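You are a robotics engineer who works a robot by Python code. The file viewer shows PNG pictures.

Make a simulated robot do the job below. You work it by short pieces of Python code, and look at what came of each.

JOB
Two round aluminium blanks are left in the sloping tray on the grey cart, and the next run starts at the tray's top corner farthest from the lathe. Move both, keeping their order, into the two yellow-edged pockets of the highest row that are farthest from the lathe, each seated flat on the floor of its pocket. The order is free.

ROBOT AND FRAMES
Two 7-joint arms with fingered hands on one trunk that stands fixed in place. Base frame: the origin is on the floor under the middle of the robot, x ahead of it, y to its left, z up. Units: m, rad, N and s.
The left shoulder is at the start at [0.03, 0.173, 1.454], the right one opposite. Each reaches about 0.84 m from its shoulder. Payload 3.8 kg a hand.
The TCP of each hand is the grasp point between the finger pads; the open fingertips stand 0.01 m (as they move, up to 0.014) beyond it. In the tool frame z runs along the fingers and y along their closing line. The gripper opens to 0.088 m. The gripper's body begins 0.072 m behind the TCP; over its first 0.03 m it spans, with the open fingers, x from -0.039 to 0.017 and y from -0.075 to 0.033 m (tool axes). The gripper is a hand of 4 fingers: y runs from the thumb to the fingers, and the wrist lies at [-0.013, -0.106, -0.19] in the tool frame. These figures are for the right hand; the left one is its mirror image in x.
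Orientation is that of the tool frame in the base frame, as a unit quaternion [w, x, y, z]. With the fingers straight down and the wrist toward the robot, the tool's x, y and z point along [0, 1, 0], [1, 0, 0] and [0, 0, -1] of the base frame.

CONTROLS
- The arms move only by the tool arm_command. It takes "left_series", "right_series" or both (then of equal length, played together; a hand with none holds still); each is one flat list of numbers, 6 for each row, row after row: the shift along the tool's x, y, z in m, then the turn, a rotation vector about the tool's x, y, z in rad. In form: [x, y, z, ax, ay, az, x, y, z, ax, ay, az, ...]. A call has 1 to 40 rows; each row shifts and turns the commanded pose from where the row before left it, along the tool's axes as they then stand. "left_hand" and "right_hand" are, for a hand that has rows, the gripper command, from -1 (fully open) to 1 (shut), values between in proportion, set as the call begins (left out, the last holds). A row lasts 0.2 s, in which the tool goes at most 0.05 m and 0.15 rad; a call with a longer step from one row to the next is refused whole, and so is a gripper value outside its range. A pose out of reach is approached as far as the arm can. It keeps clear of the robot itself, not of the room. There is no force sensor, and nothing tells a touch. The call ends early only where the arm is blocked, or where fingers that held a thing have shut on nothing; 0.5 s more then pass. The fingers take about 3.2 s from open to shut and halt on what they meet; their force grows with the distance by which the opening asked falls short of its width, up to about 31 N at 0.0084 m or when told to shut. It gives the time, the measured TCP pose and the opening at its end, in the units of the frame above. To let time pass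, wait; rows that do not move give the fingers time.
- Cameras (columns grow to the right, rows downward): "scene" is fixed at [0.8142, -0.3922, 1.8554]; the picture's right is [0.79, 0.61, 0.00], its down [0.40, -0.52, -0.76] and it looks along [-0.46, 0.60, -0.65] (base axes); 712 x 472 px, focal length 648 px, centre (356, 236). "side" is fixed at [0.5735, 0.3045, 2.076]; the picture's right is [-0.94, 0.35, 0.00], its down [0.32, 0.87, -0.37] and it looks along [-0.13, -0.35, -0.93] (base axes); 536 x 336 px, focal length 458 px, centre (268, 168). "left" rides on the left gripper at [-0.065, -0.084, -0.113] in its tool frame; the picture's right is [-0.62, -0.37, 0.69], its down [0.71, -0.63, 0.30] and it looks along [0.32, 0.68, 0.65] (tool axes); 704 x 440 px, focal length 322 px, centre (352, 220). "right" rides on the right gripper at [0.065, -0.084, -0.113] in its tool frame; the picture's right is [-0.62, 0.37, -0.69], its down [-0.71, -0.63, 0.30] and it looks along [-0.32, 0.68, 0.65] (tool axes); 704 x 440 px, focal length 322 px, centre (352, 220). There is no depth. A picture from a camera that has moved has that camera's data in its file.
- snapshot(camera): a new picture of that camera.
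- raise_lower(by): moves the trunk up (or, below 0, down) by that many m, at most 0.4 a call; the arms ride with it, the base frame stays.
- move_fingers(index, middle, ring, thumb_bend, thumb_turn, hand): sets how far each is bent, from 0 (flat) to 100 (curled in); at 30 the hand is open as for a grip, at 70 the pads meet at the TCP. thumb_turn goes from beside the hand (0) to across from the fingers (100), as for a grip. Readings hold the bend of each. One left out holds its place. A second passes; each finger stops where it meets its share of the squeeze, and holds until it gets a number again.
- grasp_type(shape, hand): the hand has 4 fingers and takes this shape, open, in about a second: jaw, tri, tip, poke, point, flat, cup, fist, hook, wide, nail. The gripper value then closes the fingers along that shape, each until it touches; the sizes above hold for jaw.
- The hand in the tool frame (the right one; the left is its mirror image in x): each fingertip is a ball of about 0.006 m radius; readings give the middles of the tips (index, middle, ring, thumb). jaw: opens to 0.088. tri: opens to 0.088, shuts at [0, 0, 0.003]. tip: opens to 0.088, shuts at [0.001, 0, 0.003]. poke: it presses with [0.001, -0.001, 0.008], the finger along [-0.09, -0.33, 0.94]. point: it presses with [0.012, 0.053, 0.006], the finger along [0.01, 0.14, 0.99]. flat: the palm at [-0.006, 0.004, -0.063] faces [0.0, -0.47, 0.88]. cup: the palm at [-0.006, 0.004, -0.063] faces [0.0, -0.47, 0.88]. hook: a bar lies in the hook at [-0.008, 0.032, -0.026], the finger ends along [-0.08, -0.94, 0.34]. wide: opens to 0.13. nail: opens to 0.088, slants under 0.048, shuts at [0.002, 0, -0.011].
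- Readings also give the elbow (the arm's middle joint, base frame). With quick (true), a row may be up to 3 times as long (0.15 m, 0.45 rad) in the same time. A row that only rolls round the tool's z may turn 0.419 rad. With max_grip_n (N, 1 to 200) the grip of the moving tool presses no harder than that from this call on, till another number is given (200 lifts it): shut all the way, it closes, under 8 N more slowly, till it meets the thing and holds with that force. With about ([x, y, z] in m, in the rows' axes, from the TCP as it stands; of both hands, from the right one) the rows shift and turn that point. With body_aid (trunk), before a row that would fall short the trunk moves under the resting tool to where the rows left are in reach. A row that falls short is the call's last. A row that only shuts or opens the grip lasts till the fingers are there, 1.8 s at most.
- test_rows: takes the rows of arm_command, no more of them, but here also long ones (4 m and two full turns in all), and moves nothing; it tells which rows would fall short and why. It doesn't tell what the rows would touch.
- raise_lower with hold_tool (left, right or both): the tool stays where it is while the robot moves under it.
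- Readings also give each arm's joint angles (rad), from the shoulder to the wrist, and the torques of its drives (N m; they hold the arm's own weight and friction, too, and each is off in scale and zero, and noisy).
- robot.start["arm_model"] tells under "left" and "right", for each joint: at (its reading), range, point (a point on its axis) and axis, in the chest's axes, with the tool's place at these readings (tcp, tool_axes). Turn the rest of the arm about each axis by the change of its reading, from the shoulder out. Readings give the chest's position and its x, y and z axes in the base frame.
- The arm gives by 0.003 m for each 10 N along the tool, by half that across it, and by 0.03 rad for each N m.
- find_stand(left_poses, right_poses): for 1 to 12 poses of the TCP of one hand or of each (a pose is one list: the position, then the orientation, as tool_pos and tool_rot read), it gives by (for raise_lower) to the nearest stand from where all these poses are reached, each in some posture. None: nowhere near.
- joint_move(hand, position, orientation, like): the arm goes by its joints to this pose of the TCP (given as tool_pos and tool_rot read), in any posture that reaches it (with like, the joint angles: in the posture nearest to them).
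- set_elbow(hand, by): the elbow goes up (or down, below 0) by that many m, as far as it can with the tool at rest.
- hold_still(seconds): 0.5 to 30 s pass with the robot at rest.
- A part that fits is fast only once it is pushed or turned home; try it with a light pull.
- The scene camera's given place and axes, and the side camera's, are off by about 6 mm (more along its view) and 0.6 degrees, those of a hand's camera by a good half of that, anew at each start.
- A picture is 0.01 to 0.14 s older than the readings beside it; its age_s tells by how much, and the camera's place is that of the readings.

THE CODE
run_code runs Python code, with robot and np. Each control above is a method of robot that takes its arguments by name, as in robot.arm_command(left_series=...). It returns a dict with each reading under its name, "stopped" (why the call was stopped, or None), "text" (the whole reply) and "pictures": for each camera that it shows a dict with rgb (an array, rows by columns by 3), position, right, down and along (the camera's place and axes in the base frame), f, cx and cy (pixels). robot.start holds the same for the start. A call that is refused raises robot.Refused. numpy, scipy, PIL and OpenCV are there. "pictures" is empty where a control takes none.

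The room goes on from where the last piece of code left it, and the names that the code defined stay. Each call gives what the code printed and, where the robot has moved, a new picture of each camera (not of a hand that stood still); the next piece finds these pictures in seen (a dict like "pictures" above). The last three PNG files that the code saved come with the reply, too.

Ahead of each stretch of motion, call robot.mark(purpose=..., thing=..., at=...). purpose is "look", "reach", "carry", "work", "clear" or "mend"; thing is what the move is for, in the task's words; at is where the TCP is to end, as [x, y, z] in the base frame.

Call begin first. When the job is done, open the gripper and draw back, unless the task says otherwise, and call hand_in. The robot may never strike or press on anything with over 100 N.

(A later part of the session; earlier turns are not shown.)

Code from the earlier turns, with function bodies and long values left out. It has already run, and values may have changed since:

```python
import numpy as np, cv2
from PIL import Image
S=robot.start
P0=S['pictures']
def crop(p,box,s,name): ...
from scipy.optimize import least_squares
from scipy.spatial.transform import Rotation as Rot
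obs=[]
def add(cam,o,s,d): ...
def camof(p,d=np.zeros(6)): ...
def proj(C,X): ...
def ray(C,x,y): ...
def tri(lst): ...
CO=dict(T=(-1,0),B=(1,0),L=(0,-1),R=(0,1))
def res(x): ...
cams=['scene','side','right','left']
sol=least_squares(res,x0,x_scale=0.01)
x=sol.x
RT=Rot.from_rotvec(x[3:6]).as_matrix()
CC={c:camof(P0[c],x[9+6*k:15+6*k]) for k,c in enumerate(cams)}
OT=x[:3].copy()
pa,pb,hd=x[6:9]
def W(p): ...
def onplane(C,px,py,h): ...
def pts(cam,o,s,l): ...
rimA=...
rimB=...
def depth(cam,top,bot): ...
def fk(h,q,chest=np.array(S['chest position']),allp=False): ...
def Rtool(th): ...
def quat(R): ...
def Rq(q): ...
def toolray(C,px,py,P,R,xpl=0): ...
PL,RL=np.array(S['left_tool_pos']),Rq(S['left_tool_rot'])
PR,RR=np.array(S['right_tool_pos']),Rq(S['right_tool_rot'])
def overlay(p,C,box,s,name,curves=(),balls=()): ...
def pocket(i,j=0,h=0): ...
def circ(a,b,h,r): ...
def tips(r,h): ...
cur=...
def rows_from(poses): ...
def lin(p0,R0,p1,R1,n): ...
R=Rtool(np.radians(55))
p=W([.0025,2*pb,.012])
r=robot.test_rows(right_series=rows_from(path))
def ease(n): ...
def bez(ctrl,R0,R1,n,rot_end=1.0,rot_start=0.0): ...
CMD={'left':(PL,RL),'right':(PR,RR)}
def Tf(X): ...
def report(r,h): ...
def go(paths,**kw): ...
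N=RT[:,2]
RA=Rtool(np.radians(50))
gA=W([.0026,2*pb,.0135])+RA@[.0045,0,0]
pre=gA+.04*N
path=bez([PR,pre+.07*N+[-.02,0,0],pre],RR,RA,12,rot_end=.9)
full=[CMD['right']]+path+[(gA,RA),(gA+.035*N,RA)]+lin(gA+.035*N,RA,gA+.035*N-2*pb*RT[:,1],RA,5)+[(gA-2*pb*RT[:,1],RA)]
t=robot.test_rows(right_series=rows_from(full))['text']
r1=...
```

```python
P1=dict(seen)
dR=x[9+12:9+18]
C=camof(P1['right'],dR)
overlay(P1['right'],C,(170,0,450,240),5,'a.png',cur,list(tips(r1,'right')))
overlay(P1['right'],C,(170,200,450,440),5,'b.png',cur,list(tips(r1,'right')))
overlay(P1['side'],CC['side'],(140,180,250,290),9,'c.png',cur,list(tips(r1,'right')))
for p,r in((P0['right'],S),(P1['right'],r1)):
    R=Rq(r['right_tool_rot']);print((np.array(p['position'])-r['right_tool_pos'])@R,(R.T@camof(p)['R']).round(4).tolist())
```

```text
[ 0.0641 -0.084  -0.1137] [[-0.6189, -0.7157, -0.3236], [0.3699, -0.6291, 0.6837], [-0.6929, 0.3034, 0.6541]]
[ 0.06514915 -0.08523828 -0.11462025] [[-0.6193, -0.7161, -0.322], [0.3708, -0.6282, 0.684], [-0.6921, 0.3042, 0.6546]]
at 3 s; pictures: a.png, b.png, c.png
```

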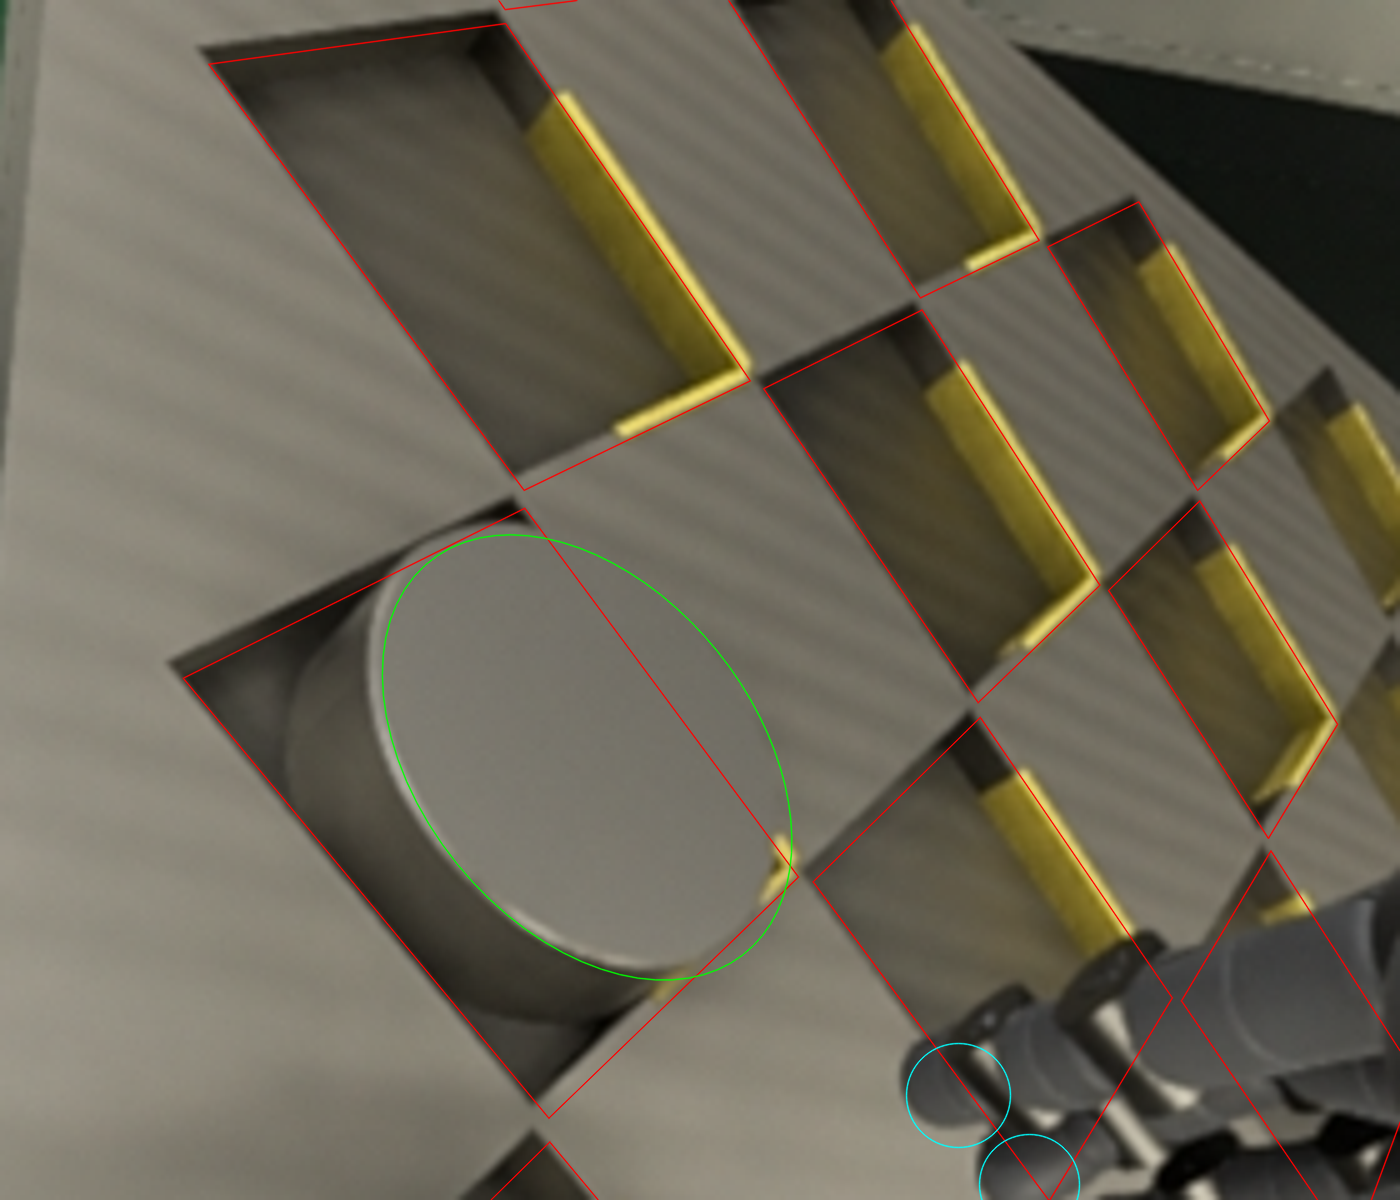

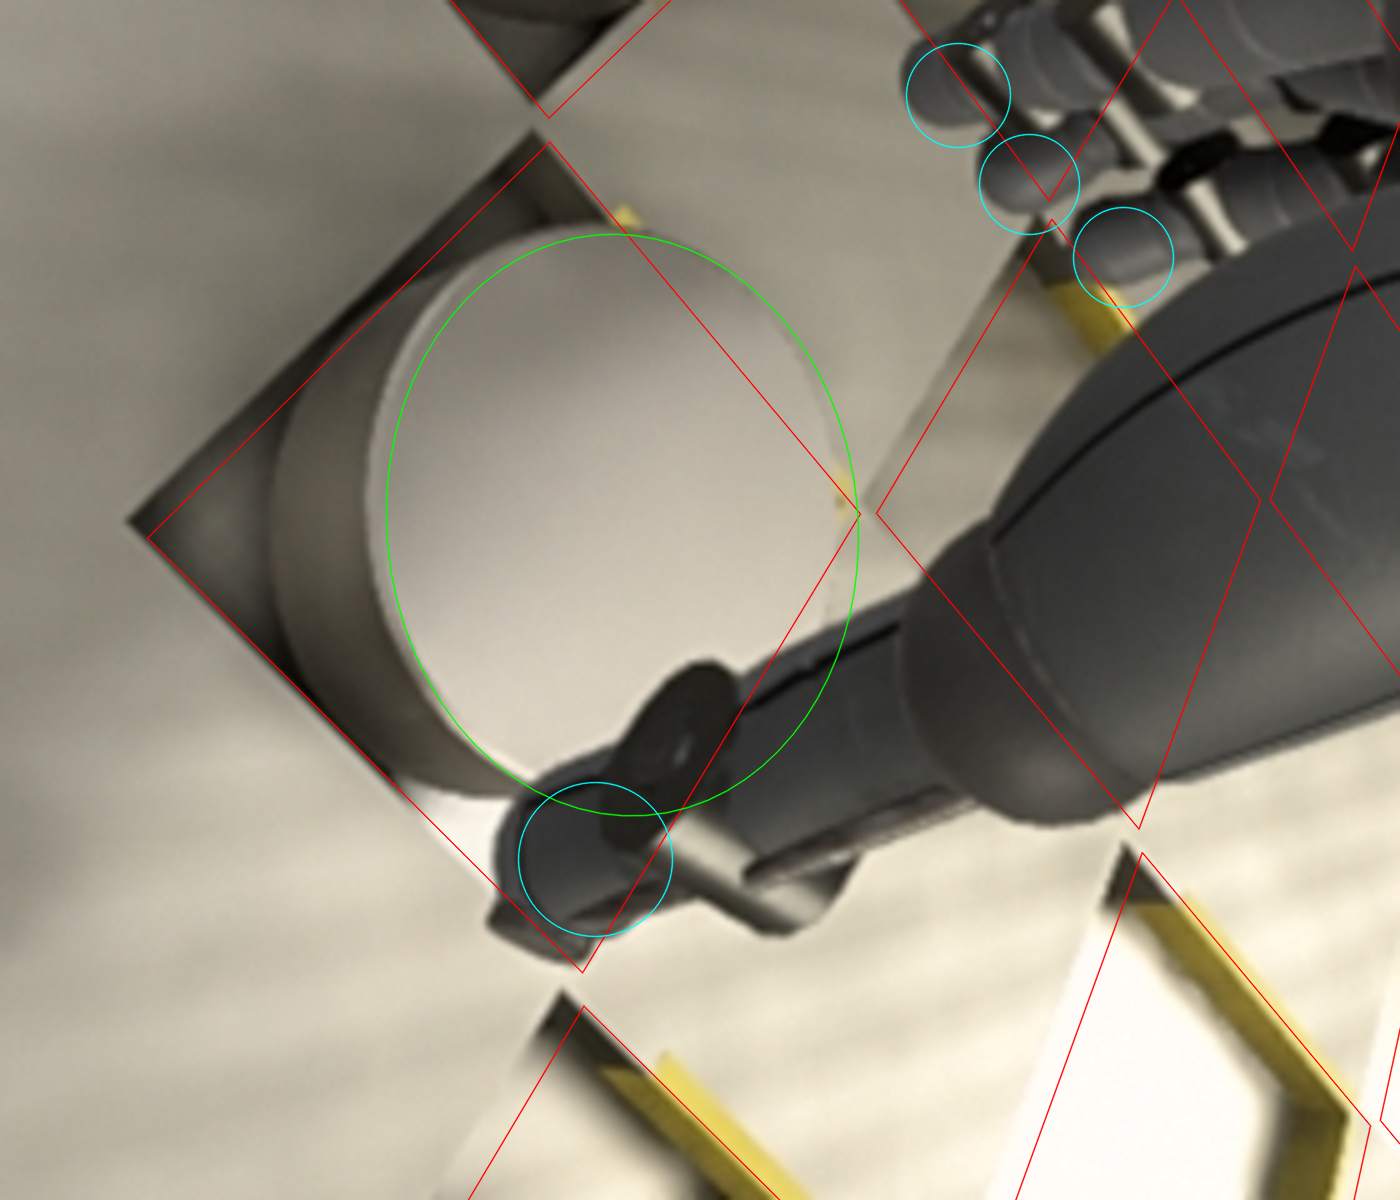

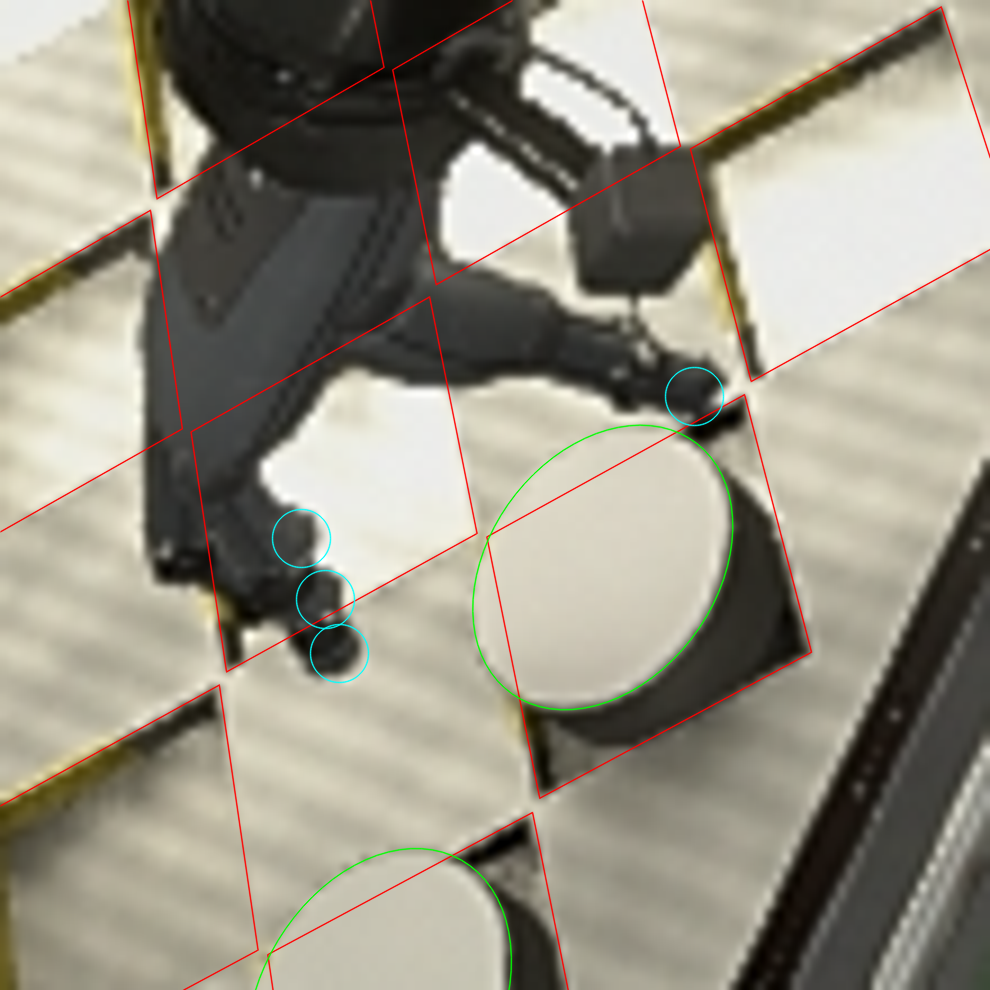

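```python
from scipy.ndimage import map_coordinates, gaussian_filter
VIEWS={c:(c,P0[c]) for c in cams};VIEWS['r1']=('right',P1['right'])
add('r1',(170,0),5,{(4,0):dict(T=(196,47),R=(498,8),L=(513,476)),(3,0):dict(T=(165,662),R=(513,495),L=(534,1105)),(4,1):dict(T=(757,378),R=(916,300),L=(971,695)),(3,1):dict(T=(803,873),R=(972,708)),(4,2):dict(T=(1042,240),R=(1135,194))})
add('r1',(170,200),5,{(2,0):dict(T=(125,521),R=(533,128)),(1,0):dict(R=(562,988)),(1,1):dict(R=(1125,842))})
t1=tips(r1,'right');t0=tips(S,'right');tl=tips(S,'left')
PT=[('side',t1[0],140+334/9,180+650/9,.7),('side',t1[2],140+292/9,180+536/9,.7),('side',t1[3],140+698/9,180+392/9,.7),
    ('r1',t1[0],170+952/5,200+79/5,2),('r1',t1[1],170+1025/5,200+166/5,2),('r1',t1[2],170+1120/5,200+236/5,2),('r1',t1[3],170+578/5,200+855/5,3),
    ('scene',t0[3],170+78/3,200+92/3,1.5),('scene',t0[0],170+324/3,200+213/3,1.5),('scene',t0[2],170+260/3,200+262/3,1.5),
    ('left',tl[0],260+245/3,60+465/3,2),('left',tl[1],260+205/3,60+521/3,2),('left',tl[2],260+155/3,60+562/3,2),('left',tl[3],260+500/3,60+990/3,3)]
EDG={}
def unpack(x):
    C={}
    for k,(v,(c,p)) in enumerate(VIEWS.items()):
        ci=cams.index(c);C[v]=camof(p,x[9+6*ci:15+6*ci]+x[33+6*k:39+6*k])
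    return C
def res2(x):
    R=Rot.from_rotvec(x[3:6]).as_matrix();pa,pb,h=x[6:9];r=[];C=unpack(x)
    for cam,i,j,c,px,py in obs:
        if c=='B': continue
        X=x[:3]+R@np.array([j*pa+CO[c][0]*h,i*pb+CO[c][1]*h,0]);r+=list((proj(C[cam],X)[0]-[px,py])/0.6)
    for v,X,px,py,s in PT: r+=list((proj(C[v],X)[0]-[px,py])/s)
    for v,E in EDG.items():
        X=x[:3]+np.c_[E[:,1]*pa+E[:,2]*h,E[:,0]*pb+E[:,3]*h,0*E[:,0]]@R.T
        e=((proj(C[v],X)-E[:,4:6])*E[:,6:8]).sum(1)/.4;r+=list(np.sign(e)*np.sqrt(np.log1p(e*e)))
    for k,c in enumerate(cams):
        s=1 if c in('scene','side') else .55
        r+=list(x[9+6*k:15+6*k]/(s*np.array([.004,.004,.006,.007,.007,.007])))
    for k,(v,(c,p)) in enumerate(VIEWS.items()):
        s=.01 if c in('scene','side') else 1
        r+=list(x[33+6*k:39+6*k]/(s*np.array([.0005]*3+[.001]*3)))
    r+=[(pa-pb)/.00005,R[2,1]/.001]
    return np.array(r)
def edges(p,C,rng=2.5,skip=()):
    g=p['rgb'].astype(float).mean(2);out=[];ss=np.arange(-rng-1,rng+1.01,.25)
    for i in range(6):
      for j in range(6):
        for c0,c1,ts in(('T','L',np.linspace(.1,.9,6)),('T','R',np.linspace(.1,.9,6)),('L','B',[.1,.19]),('R','B',[.1,.19])):
          for t in ts:
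            if (i,j) in skip and (c0!='T' or t>.3): continue
            u=np.array(CO[c0])*(1-t)+np.array(CO[c1])*t;du=(np.array(CO[c1])-CO[c0])*.03
            f=lambda u,h=0:W([j*pa+u[0]*hd,i*pb+u[1]*hd,h])
            if ((f(u)-C['c'])@C['R'])[2]<.03: continue
            q=proj(C,f(u))[0];tg=proj(C,f(u+du))[0]-q;n=np.array([-tg[1],tg[0]]);n/=np.linalg.norm(n)
            if n@(proj(C,f(u*.9))[0]-q)<0:n=-n
            band=n@(proj(C,f(u,-.011))[0]-q)
            if -.0<band<3.5 or not(6<q[0]<g.shape[1]-6 and 6<q[1]<g.shape[0]-6): continue
            pr=np.mean([map_coordinates(g,[q[1]+k*tg[1]+ss*n[1]-.5,q[0]+k*tg[0]+ss*n[0]-.5],order=1) for k in np.linspace(-1,1,7)],0)
            d=np.abs(pr[6:]-pr[:-6]);s2=ss[3:-3];k=d.argmax()
            if d[k]<9 or k<2 or k>len(d)-3: continue
            w=np.clip(d-.6*d[k],0,None)*(abs(s2-s2[k])<1.6);s0=(w*s2).sum()/w.sum()
            out.append([i,j,*u,*(q+s0*n),*n])
    return np.array(out)
def solve():
    global X2,OT,RT,pa,pb,hd,CC,N,sol
    X2=np.r_[X2,np.zeros(33+6*len(VIEWS)-len(X2))]
    sol=least_squares(res2,X2,x_scale=.003);X2=sol.x
    OT=X2[:3].copy();RT=Rot.from_rotvec(X2[3:6]).as_matrix();pa,pb,hd=X2[6:9];CC=unpack(X2);N=RT[:,2]
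    print(X2[:9].round(5),'rms',np.sqrt(np.mean(sol.fun**2)).round(2),'sd',np.sqrt(np.diag(np.linalg.inv(sol.jac.T@sol.jac)))[:9].round(4))
X2=x.copy();solve()
for it in range(2):
    for v,(c,p) in VIEWS.items(): EDG[v]=edges(p,CC[v],skip=[(2,0),(3,0)])
    solve()
print({v:len(e) for v,e in EDG.items()});print(X2[9:].reshape(-1,6).round(4));print(RT.round(4))
rimA+=pts('r1',(170,200),5,[(366,500),(385,375),(440,280),(520,232),(600,223),(780,320),(832,440),(830,600),(390,630),(450,725)])
rimB+=pts('r1',(170,0),5,[(367,670),(390,575),(450,527),(520,520),(400,790),(500,910),(600,963),(660,970)])
for rim,i in((rimA,2),(rimB,3)):
    def f(y): return [np.linalg.norm(onplane(CC[c],a,b,y[2])[:2]-[y[0],y[1]+i*pb])-y[3] for c,a,b in rim]
    s=least_squares(f,[0,0,.02,.03],x_scale=.01);print(s.x.round(4),np.std(s.fun),(s.fun*1000).round(1))
depth('r1',(170+498/5,8/5),(170+465/5,55/5))
print(Tf(t1).round(4),Tf(CMD['right'][0]))
```

```text
[ 0.47052 -0.03867  1.20675  0.20351  0.46594 -0.77208  0.09719  0.09773
  0.04693] rms 7.95 sd [0.0005 0.0006 0.0011 0.0013 0.0022 0.0017 0.0002 0.0002 0.0001]
[ 0.4707  -0.03832  1.20672  0.20599  0.471   -0.77323  0.09725  0.09772
  0.04707] rms 3.83 sd [0.0005 0.0006 0.0009 0.0011 0.0016 0.0015 0.0002 0.0002 0.0001]
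[ 0.47079 -0.03832  1.20713  0.20606  0.47177 -0.77258  0.09719  0.09765
  0.04705] rms 3.81 sd [0.0005 0.0006 0.0009 0.0011 0.0016 0.0015 0.0002 0.0002 0.0001]
{'scene': 71, 'side': 361, 'right': 261, 'left': 300, 'r1': 91}
[[-0.0118 -0.0002 -0.0049  0.0028  0.0213  0.0164]
 [ 0.005   0.0028  0.0049 -0.0056 -0.0033  0.0065]
 [ 0.0037 -0.0096 -0.0013 -0.0351 -0.0195  0.0137]
 [ 0.0004  0.001  -0.0024  0.0102 -0.0048  0.0081]
 [-0.     -0.     -0.      0.      0.      0.    ]
 [ 0.      0.      0.     -0.     -0.      0.    ]
 [-0.0003 -0.     -0.0008  0.0129  0.0029 -0.0082]
 [ 0.      0.0001 -0.0001  0.0007 -0.0003  0.0005]
 [ 0.0005 -0.0004  0.0007 -0.0153 -0.0042  0.0091]]
[[ 0.6189  0.7115  0.3328]
 [-0.6211  0.7026 -0.3472]
 [-0.4809  0.0082  0.8767]]
[0.0023 0.0001 0.0138 0.0316] 0.0008302063244175238 [ 0.3  0.2 -0.4 -0.5 -0.6  0.1  0.1  0.4  0.3  0.5  0.7  0.5 -0.5 -0.4
 -0.  -0.2 -1.4 -0.6  0.2  0.2  0.6 -0.3  0.2  1.3  1.2  0.3 -0.1 -0.1
  0.1  1.4 -1.1 -1.5 -0.1 -1.7 -2.  -1.1  0.   0.8  1.2  1.5  0.6 -0.5
 -1.  -1.1 -0.2  1.1  1.4]
[0.0031 0.     0.0136 0.0314] 0.0008917389365024101 [ 0.7  0.4  0.5  0.9  0.5  0.6  0.3 -0.1 -0.3 -0.2 -0.   0.4 -0.8 -0.4
  0.8  0.9 -0.2 -0.1  0.1 -0.  -0.4 -0.2  1.   1.9  0.8 -0.4  0.4  0.4
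 -0.6  0.4 -2.2 -1.6 -2.2  0.2 -1.2 -1.  -0.8 -0.7 -0.9 -0.   1.3  1.9]
depth [0.0052 0.4315 0.    ] [0.01072607] [0.26059567 0.17257851]
[[ 0.0238  0.2364  0.0502]
 [ 0.035   0.2272  0.0497]
 [ 0.045   0.2181  0.0543]
 [-0.03    0.1639  0.0523]] [1.26793180e-04 1.97888204e-01 5.50287515e-02]
at 3 s; pictures: none, as the robot has not moved
```

```python
for cam,i,j,c,px,py in obs:
    e=proj(CC[cam],W([j*pa+CO[c][0]*hd,i*pb+CO[c][1]*hd,0]))[0]-[px,py]
    if np.linalg.norm(e)>2: print(cam,i,j,c,e.round(1))
for v,X,px,py,s in PT: print(v,(proj(CC[v],X)[0]-[px,py]).round(1))
```

```text
right 0 0 T [0.4 2.3]
right 1 0 T [-0.9  3.6]
right 1 0 B [-2.1  0.4]
right 2 0 T [-2.9  2.4]
right 2 0 B [-2.4 -0.2]
right 0 5 L [ 2.6 -3.7]
right 0 5 B [ 2.2 -5.2]
right 0 5 R [ 2.7 -5.5]
r1 4 0 T [-7.4 -3.7]
r1 4 0 R [-6.2 -9.5]
r1 4 0 L [-3.5 -3.8]
r1 3 0 T [-2.4  2.9]
r1 3 0 R [-3.2 -3.5]
r1 4 1 T [-2.7 -9. ]
r1 4 1 R [ -1.2 -12.6]
r1 4 1 L [-0.3 -9.3]
r1 3 1 T [-0.7 -5.5]
r1 3 1 R [ 0.  -8.6]
r1 4 2 T [13.  56.4]
r1 4 2 R [13.9 45.4]
r1 2 0 T [4.1 2.3]
r1 1 0 R [ 4.1 -5.3]
r1 1 1 R [ 2.3 -9.4]
side [-0.1  0. ]
side [ 0.2 -0.1]
side [-1.4 -0.3]
r1 [-2.3 -0.2]
r1 [-2.1 -0.6]
r1 [-2.1 -0.7]
r1 [1.9 0.4]
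scene [-1.   0.8]
scene [-0.6  1. ]
scene [-0.6  1.4]
left [-0.9  1.8]
left [-1.1 -0.1]
left [-0.3  0.2]
left [-3.   0.9]
at 3 s; pictures: none, as the robot has not moved
```

```python
obs=[(o[0],5,2)+o[3:] if o[:3]==('r1',4,2) else o for o in obs]
EDG={};X2=x.copy();solve()
for it in range(2):
    for v,(c,p) in VIEWS.items(): EDG[v]=edges(p,CC[v],skip=[(2,0),(3,0)])
    solve()
print({v:len(e) for v,e in EDG.items()});print(X2[9:].reshape(-1,6).round(4));print(RT.round(4))
for rim,i in((rimA,2),(rimB,3)):
    def f(y): return [np.linalg.norm(onplane(CC[c],a,b,y[2])[:2]-[y[0],y[1]+i*pb])-y[3] for c,a,b in rim]
    s=least_squares(f,[0,0,.02,.03],x_scale=.01);print(s.x.round(4),np.std(s.fun),(s.fun*1000).round(1))
depth('r1',(170+498/5,8/5),(170+465/5,55/5))
for v,X,px,py,s in PT: print(v,(proj(CC[v],X)[0]-[px,py]).round(1),end='; ')
print(Tf(t1).round(4),Tf(CMD['right'][0]))
cur=[(pocket(i,j),(255,0,0)) for i in range(6) for j in range(3)]+[(circ(.0026,i*pb,.0133,.0316),(0,255,0)) for i in(2,3)]+[(circ(.0026,i*pb,-.010,.0316),(0,0,255)) for i in(2,3)]
overlay(P1['right'],CC['r1'],(170,80,450,420),4,'a.png',cur,list(t1))
```

```text
[ 0.47113 -0.04102  1.20829  0.20019  0.48364 -0.76467  0.0981   0.09808
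  0.04722] rms 0.58 sd [0.0005 0.0006 0.0011 0.0013 0.0022 0.0017 0.0002 0.0002 0.0001]
[ 0.47099 -0.04138  1.20749  0.19954  0.4835  -0.76405  0.09825  0.09824
  0.04739] rms 0.55 sd [0.0005 0.0005 0.0009 0.001  0.0016 0.0014 0.0002 0.0002 0.0001]
[ 0.47098 -0.04138  1.20748  0.19955  0.48347 -0.76407  0.09825  0.09823
  0.04739] rms 0.53 sd [0.0005 0.0005 0.0009 0.001  0.0016 0.0014 0.0002 0.0002 0.0001]
{'scene': 71, 'side': 354, 'right': 426, 'left': 298, 'r1': 225}
[[-0.0043 -0.0003 -0.0108  0.0017  0.0099  0.0151]
 [ 0.0012  0.004   0.001  -0.0012 -0.0004 -0.0058]
 [-0.0007 -0.0011 -0.      0.0003 -0.0054 -0.0066]
 [-0.0011 -0.0015 -0.0038 -0.0019  0.0003  0.0048]
 [-0.     -0.     -0.      0.      0.      0.    ]
 [ 0.      0.      0.     -0.     -0.     -0.    ]
 [-0.0003 -0.0005 -0.0006  0.0007 -0.0002  0.0014]
 [-0.0001 -0.0001 -0.0001 -0.0001  0.      0.0003]
 [ 0.0003  0.0004  0.0006 -0.0007 -0.0001 -0.0018]]
[[ 6.196e-01  7.044e-01  3.463e-01]
 [-6.146e-01  7.098e-01 -3.441e-01]
 [-4.882e-01  4.000e-04  8.727e-01]]
[ 0.0028 -0.0001  0.0134  0.032 ] 0.0005728069670385101 [-0.1  0.2 -0.3 -0.3 -0.3  0.3 -0.   0.  -0.4 -0.3 -0.2 -0.1 -0.7 -0.6
 -0.3 -0.4 -1.6 -0.8 -0.1 -0.1  0.4 -0.2 -0.   0.9  0.7 -0.4 -0.7 -0.5
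 -0.2  1.8 -0.9  0.2 -0.1  1.1  0.9  0.5  0.3 -0.   0.4  1.   0.4 -0.3
  0.5  0.2 -0.3  0.1  0. ]
[ 0.0027 -0.      0.0134  0.0319] 0.0005354164057475264 [ 0.2 -0.3 -0.2  0.1 -0.3  0.1  0.1 -0.  -0.2 -0.2 -0.1  0.1 -0.6 -0.7
  0.1 -0.  -1.2 -0.9 -0.4  0.   0.  -0.6  0.2  0.9 -0.3 -1.3 -0.2  0.1
 -0.4  0.9  0.   1.8  0.3  0.2  0.1  0.1  0.3  0.6  0.3  0.3  0.5  0.5]
depth [4.00e-04 4.41e-01 0.00e+00] [0.01078952] [-0.0623945 -0.0444331]
side [-0.1 -0.1]; side [ 0.4 -0.2]; side [-1.   0.1]; r1 [-0.3 -0. ]; r1 [-0.7  0.6]; r1 [-1.   1.3]; r1 [ 0.1 -3.3]; scene [0.4 0.2]; scene [-0.9  0.1]; scene [-0.9  0.2]; left [0.1 2.1]; left [-0.1 -0. ]; left [ 0.7 -0. ]; left [-2.6  0.7]; [[ 0.0227  0.2377  0.0518]
 [ 0.0339  0.2284  0.0512]
 [ 0.0438  0.2193  0.0558]
 [-0.0314  0.1655  0.0526]] [-0.00116749  0.19925989  0.05592668]
at 3 s; pictures: a.png
```

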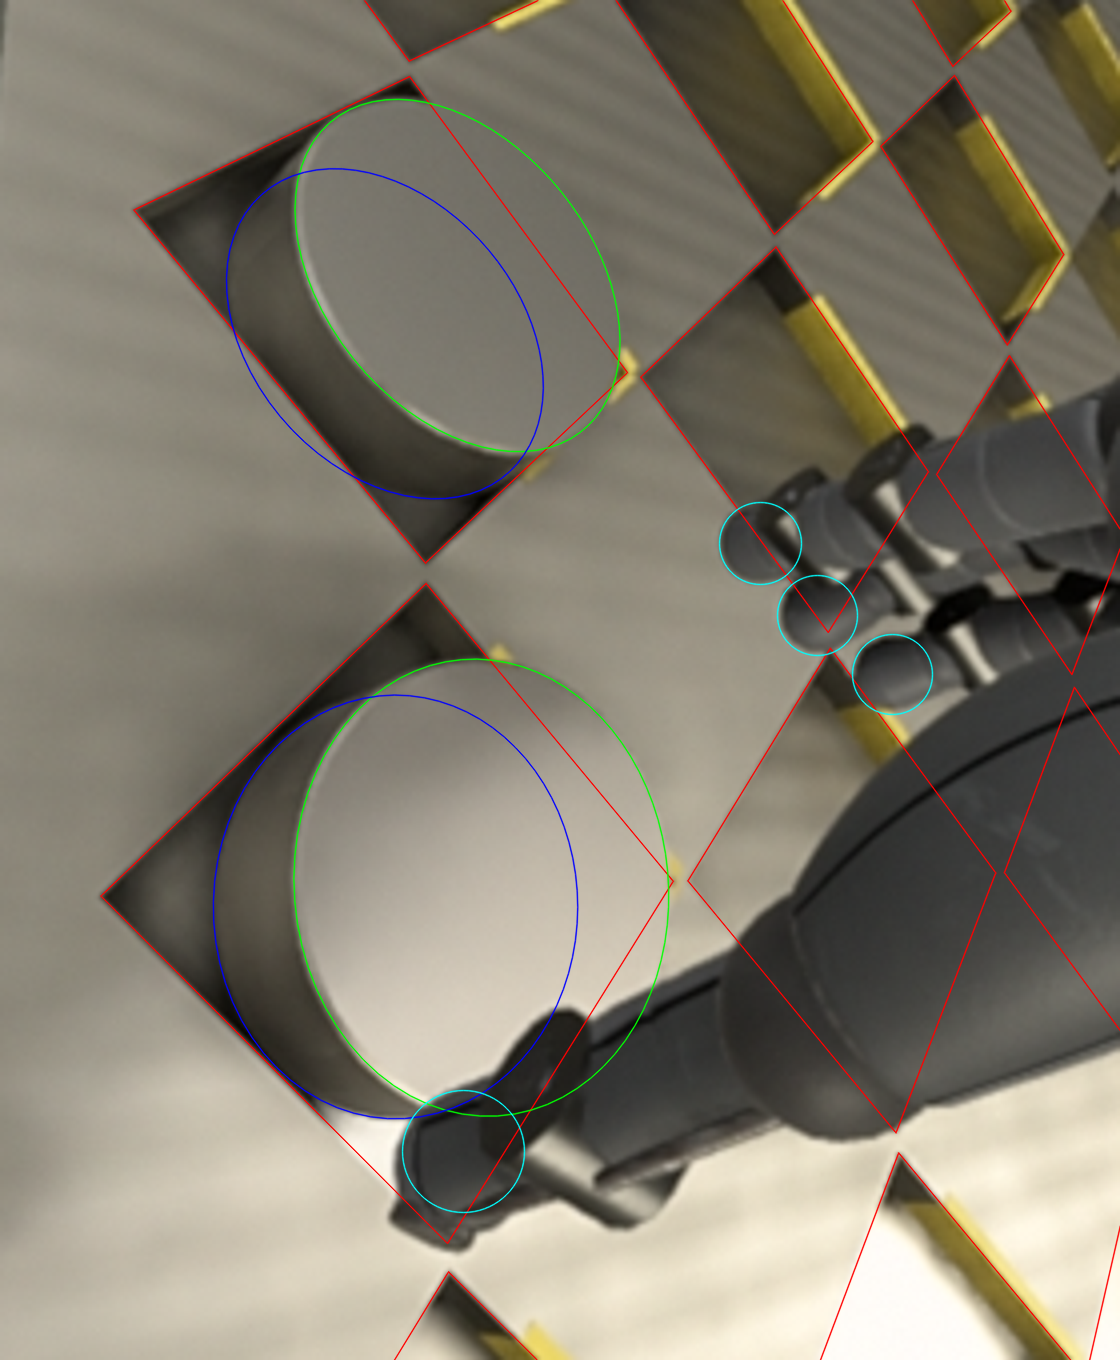

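```python
RA=Rtool(np.radians(50))@Rot.from_rotvec([0,np.radians(3),0]).as_matrix()
gA=W([.0026,2*pb,.0138])+RA@[.0045,0,0]
p0,R0=CMD['right']
robot.mark(purpose='reach',thing='round aluminium blank farther from the lathe',at=[float(v) for v in gA])
r2=go({'right':bez([p0,gA+.02*N,gA],R0,RA,6,rot_end=.7)},right_hand=-0.68)
```

```text
t 4.9 stopped None pos [0.6155 0.0954 1.2219] err(tray) [-0.0007 -0.0005  0.0015] roterr(tool) [ 0.0014 -0.0006  0.0005]
 opening 0.074 bend [36.0, 36.0, 36.0, 37.0, 98.0] tips [[0.0048, 0.0428, 0.0035], [-0.0081, 0.0435, 0.0036], [-0.0232, 0.0427, -0.0005], [0.0005, -0.0429, 0.0018]]
 tips(tray) [[0.0222, 0.2349, 0.0123], [0.0325, 0.2271, 0.0115], [0.0437, 0.2167, 0.0148], [-0.0296, 0.1664, 0.0139]]
 q [-0.112, 1.278, 0.302, 1.007, -0.459, 0.606, 0.511] tau [-5.47, -17.23, 3.41, -3.93, 0.09, -0.41, -0.01] chest [0.001, -0.0006, 1.4554] elbow [0.3434, -0.1502, 1.5254]
at 5 s; pictures: scene, right, side
```

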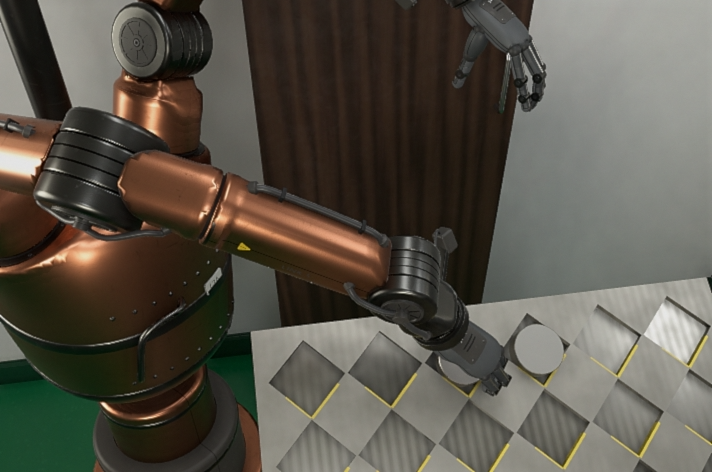

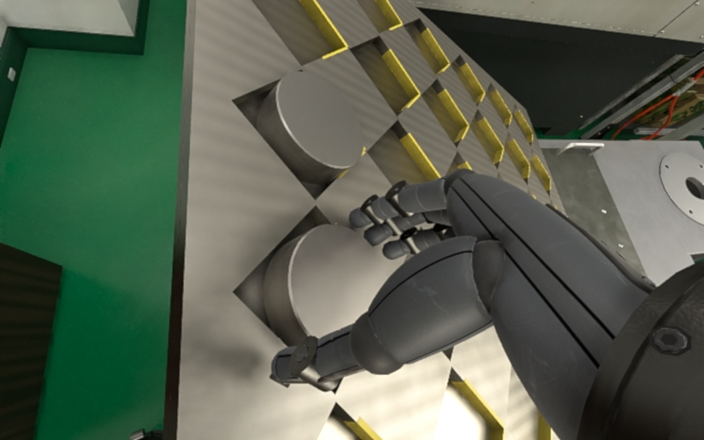

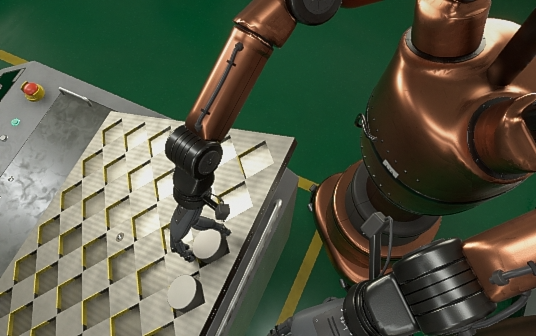

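```python
P2=dict(seen)
def addview(name,h,p,skip):
    VIEWS[name]=(h,p);ci=cams.index(h);CC[name]=camof(p,X2[9+6*ci:15+6*ci])
    for rng in(4,2.5):
        EDG[name]=edges(p,CC[name],rng,skip=skip);solve()
NOM={}
def nominal(h):
    sg=1 if h=='right' else -1
    Rr=np.array([[-0.6191,-0.7159,-0.3228],[0.3703,-0.6287,0.6838],[-0.6925,0.3038,0.6544]])
    if h=='left': Rr=np.diag([-1,1,1])@Rr@np.diag([-1,1,1])
    U,_,Vt=np.linalg.svd(Rr);return np.array([.065*sg,-.084,-.1133]),U@Vt
def vistool(name):
    h,p=VIEWS[name];k=list(VIEWS).index(name);C=camof(p,X2[33+6*k:39+6*k]);c,Rn=nominal(h);R=C['R']@Rn.T;return C['c']-R@c,R
addview('r2','right',P2['right'],[(2,0),(3,0)])
print(X2[9:].reshape(-1,6).round(4))
R=Rq(r2['right_tool_rot']);print((np.array(P2['right']['position'])-r2['right_tool_pos'])@R)
p,R=vistool('r2');print(Tf(p),Tf(r2['right_tool_pos']),Tf(CMD['right'][0]))
t2=p+np.array(r2['right_fingertips'])@R.T;print(Tf(t2).round(4))
cur=[(pocket(i,j),(255,0,0)) for i in range(6) for j in range(3)]+[(circ(.0026,i*pb,.0133,.0316),(0,255,0)) for i in(2,3)]
overlay(P2['right'],CC['r2'],(210,170,450,420),5,'a.png',cur,list(t2))
overlay(P2['side'],CC['side'],(160,200,240,280),12,'b.png',cur,list(t2))
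```

```text
[ 0.47099 -0.04144  1.20691  0.19972  0.48283 -0.76494  0.09833  0.09832
  0.04744] rms 0.6 sd [0.0005 0.0005 0.0008 0.001  0.0015 0.0013 0.0002 0.0002 0.0001]
[ 0.471   -0.04146  1.2069   0.19969  0.48278 -0.76489  0.09833  0.09832
  0.04745] rms 0.57 sd [0.0005 0.0005 0.0008 0.001  0.0015 0.0013 0.0002 0.0002 0.0001]
[[-0.0046 -0.0005 -0.0113  0.0012  0.0104  0.0156]
 [ 0.0014  0.0043  0.0007 -0.0012 -0.0006 -0.0048]
 [-0.0012 -0.0006 -0.0001  0.0003 -0.0048 -0.0062]
 [-0.001  -0.0012 -0.0035 -0.0009  0.0003  0.005 ]
 [-0.     -0.     -0.      0.      0.      0.    ]
 [ 0.      0.      0.     -0.     -0.     -0.    ]
 [-0.0002 -0.0008 -0.0006  0.0006  0.0001  0.0016]
 [-0.0001 -0.0001 -0.0001 -0.0001  0.      0.0003]
 [ 0.0008 -0.0001  0.0011 -0.0006  0.0002 -0.0016]
 [-0.0007  0.0008 -0.0005  0.     -0.0006 -0.0004]]
[ 0.0649185  -0.08361704 -0.11397789]
[-0.00222583  0.19830992  0.01632022] [-0.00201824  0.19893708  0.01592846] [-0.0013049   0.19940365  0.014395  ]
[[ 0.0216  0.2342  0.0131]
 [ 0.0319  0.2264  0.0123]
 [ 0.043   0.216   0.0156]
 [-0.0304  0.1659  0.0145]]
at 5 s; pictures: a.png, b.png
```

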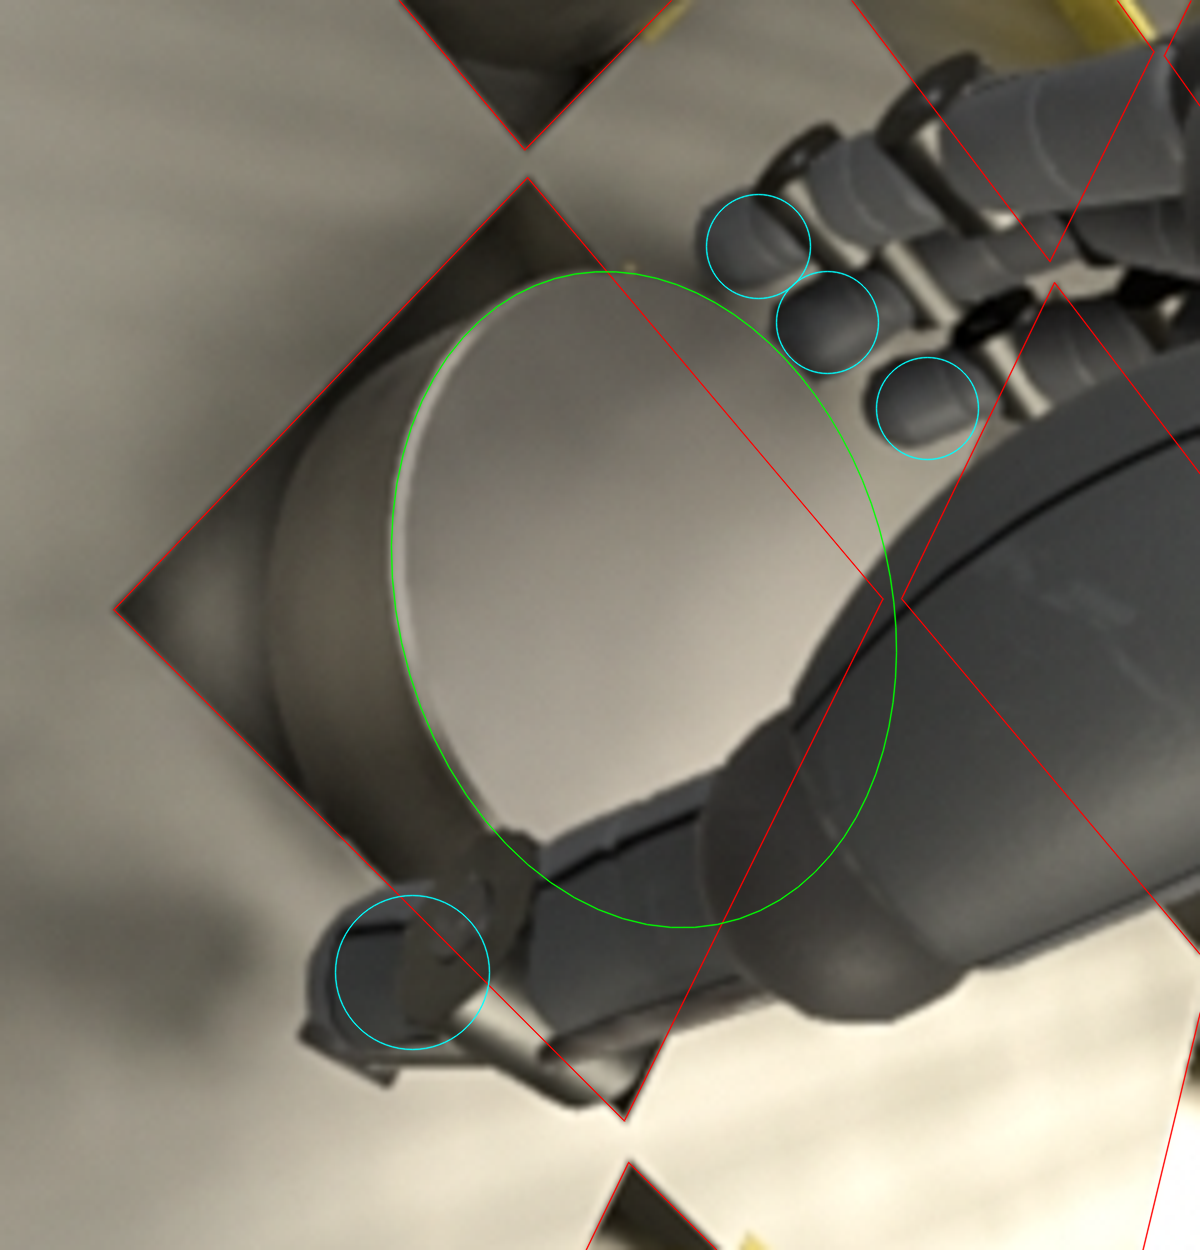

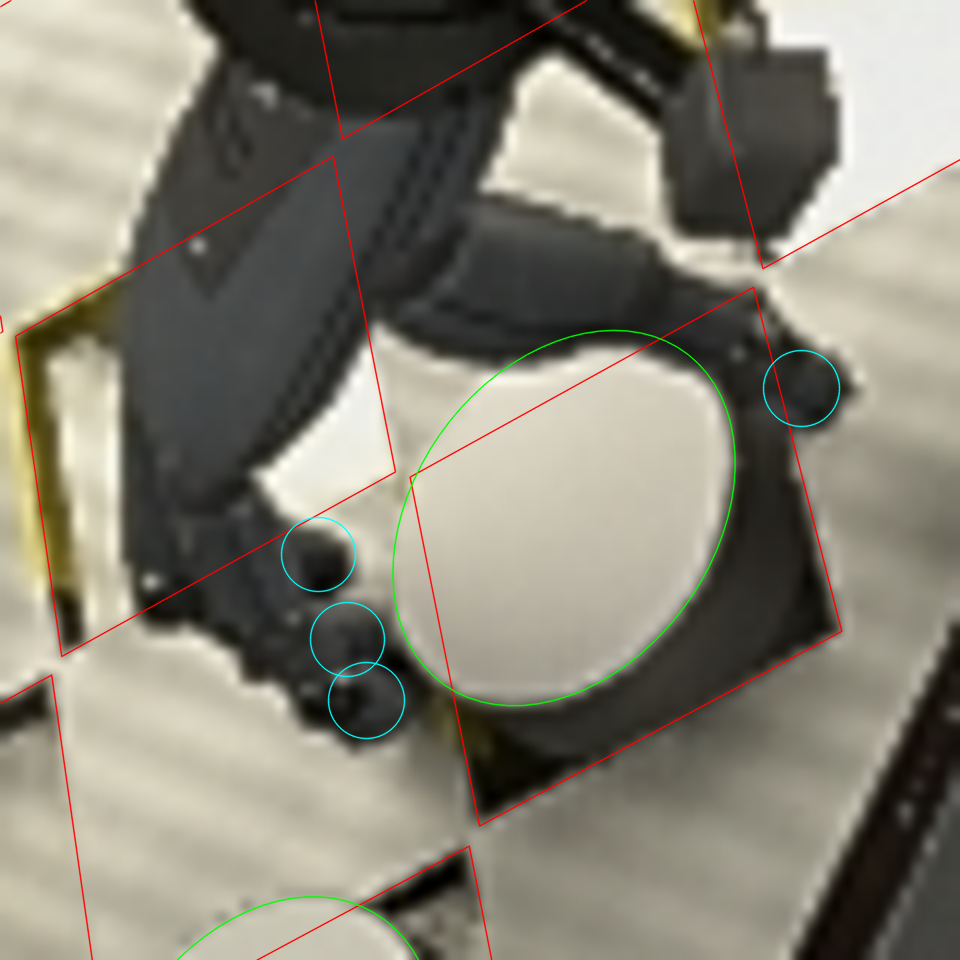

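```python
p0,R0=CMD['right']
gA=p0+RT@[.0008,.0008,-.0044]
robot.mark(purpose='reach',thing='round aluminium blank farther from the lathe',at=[float(v) for v in gA])
r=go({'right':lin(p0,R0,gA,R0,2)})
r3=go({'right':[(gA,R0)]},right_hand=1,max_grip_n=18)
```

```text
t 6.1 stopped None pos [0.6151 0.0971 1.2171] err(tray) [-0.0005 -0.0003  0.001 ] roterr(tool) [-0.0052 -0.0004  0.0035]
 opening 0.0736 bend [36.0, 37.0, 36.0, 37.0, 98.0] tips [[0.0048, 0.0428, 0.0035], [-0.0086, 0.0434, 0.0025], [-0.0232, 0.0427, -0.0005], [0.0005, -0.0429, 0.0018]]
 tips(tray) [[0.0228, 0.2358, 0.0079], [0.0335, 0.2276, 0.0083], [0.0443, 0.2175, 0.0105], [-0.0291, 0.1675, 0.0091]]
 q [-0.115, 1.288, 0.297, 1.004, -0.461, 0.597, 0.515] tau [-6.16, -14.24, 3.18, -3.47, 0.15, -0.17, -0.07] chest [0.0008, -0.0009, 1.4554] elbow [0.3471, -0.1492, 1.5276]
t 7.8 stopped None pos [0.615  0.0974 1.2166] err(tray) [-0.0005 -0.0002  0.0004] roterr(tool) [-0.0046 -0.0003  0.0021]
 opening 0.0563 bend [45.0, 43.0, 47.0, 45.0, 99.0] tips [[0.0044, 0.0342, 0.0032], [-0.0081, 0.0361, 0.0036], [-0.0234, 0.0319, -0.0003], [0.0002, -0.0337, 0.0025]]
 tips(tray) [[0.0176, 0.2291, 0.0076], [0.0283, 0.2225, 0.0066], [0.0375, 0.2093, 0.0096], [-0.0229, 0.1744, 0.0078]]
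 q [-0.115, 1.288, 0.297, 1.005, -0.461, 0.595, 0.513] tau [-5.74, -14.63, 3.65, -3.38, 0.2, 0.1, -0.02] chest [0.001, -0.0009, 1.4554] elbow [0.3477, -0.1493, 1.5247]
at 8 s; pictures: scene, right, side
```

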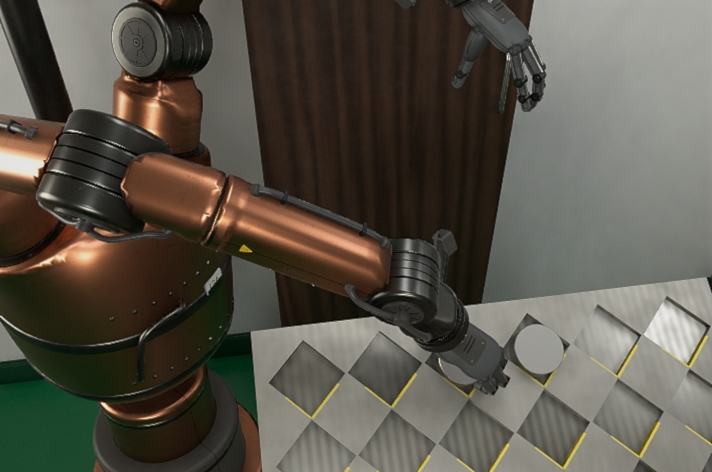

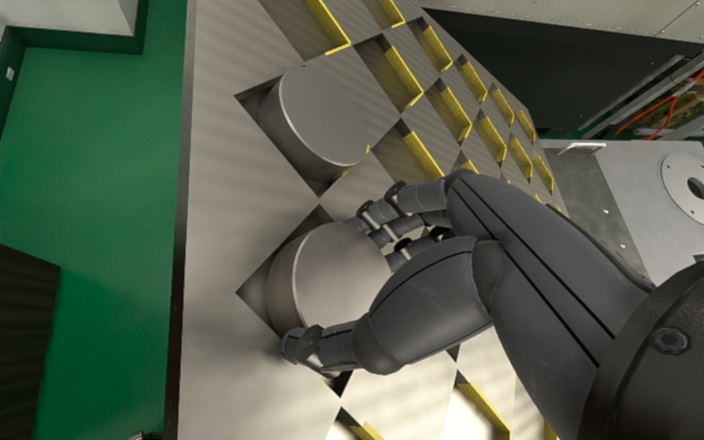

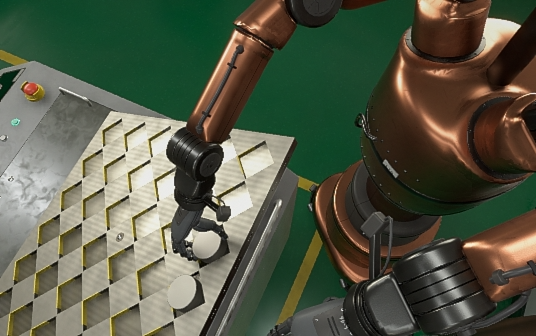

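```python
P3=dict(seen)
def locate(h,p,skip):
    ci=cams.index(h);d0=X2[9+6*ci:15+6*ci];d=np.zeros(6)
    for rng in(4,2.5,2.5):
        E=edges(p,camof(p,d0+d),rng,skip=skip)
        X=W(np.c_[E[:,1]*pa+E[:,2]*hd,E[:,0]*pb+E[:,3]*hd,0*E[:,0]])
        def f(d):
            e=((proj(camof(p,d0+d),X)-E[:,4:6])*E[:,6:8]).sum(1)/.4
            return np.r_[np.sign(e)*np.sqrt(np.log1p(e*e)),d/np.array([.001]*3+[.002]*3)]
        d=least_squares(f,d,x_scale=.001).x
    Cn=camof(p,d);c,Rn=nominal(h);R=Cn['R']@Rn.T
    return camof(p,d0+d),Cn['c']-R@c,R
C3,p3,R3=locate('right',P3['right'],[(2,0),(3,0)])
print(Tf(p3),Tf(r3['right_tool_pos']),Tf(CMD['right'][0]))
t3=p3+np.array(r3['right_fingertips'])@R3.T
cur=[(pocket(i,j),(255,0,0)) for i in range(6) for j in range(3)]+[(circ(.0026,i*pb,.0133,.0316),(0,255,0)) for i in(2,3)]+[(circ(.0026,i*pb,-.010,.0316),(0,0,255)) for i in(2,3)]
overlay(P3['right'],C3,(210,170,450,420),5,'a.png',cur,list(t3))
overlay(P3['side'],CC['side'],(160,200,240,280),12,'b.png',cur,list(t3))
overlay(P3['scene'],CC['scene'],(415,315,525,410),10,'c.png',cur,list(t3))
```

```text
[-0.00112276  0.1993746   0.01133312] [-0.00097357  0.20000028  0.01044045] [-0.0005049   0.20020365  0.009995  ]
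at 8 s; pictures: a.png, b.png, c.png
```

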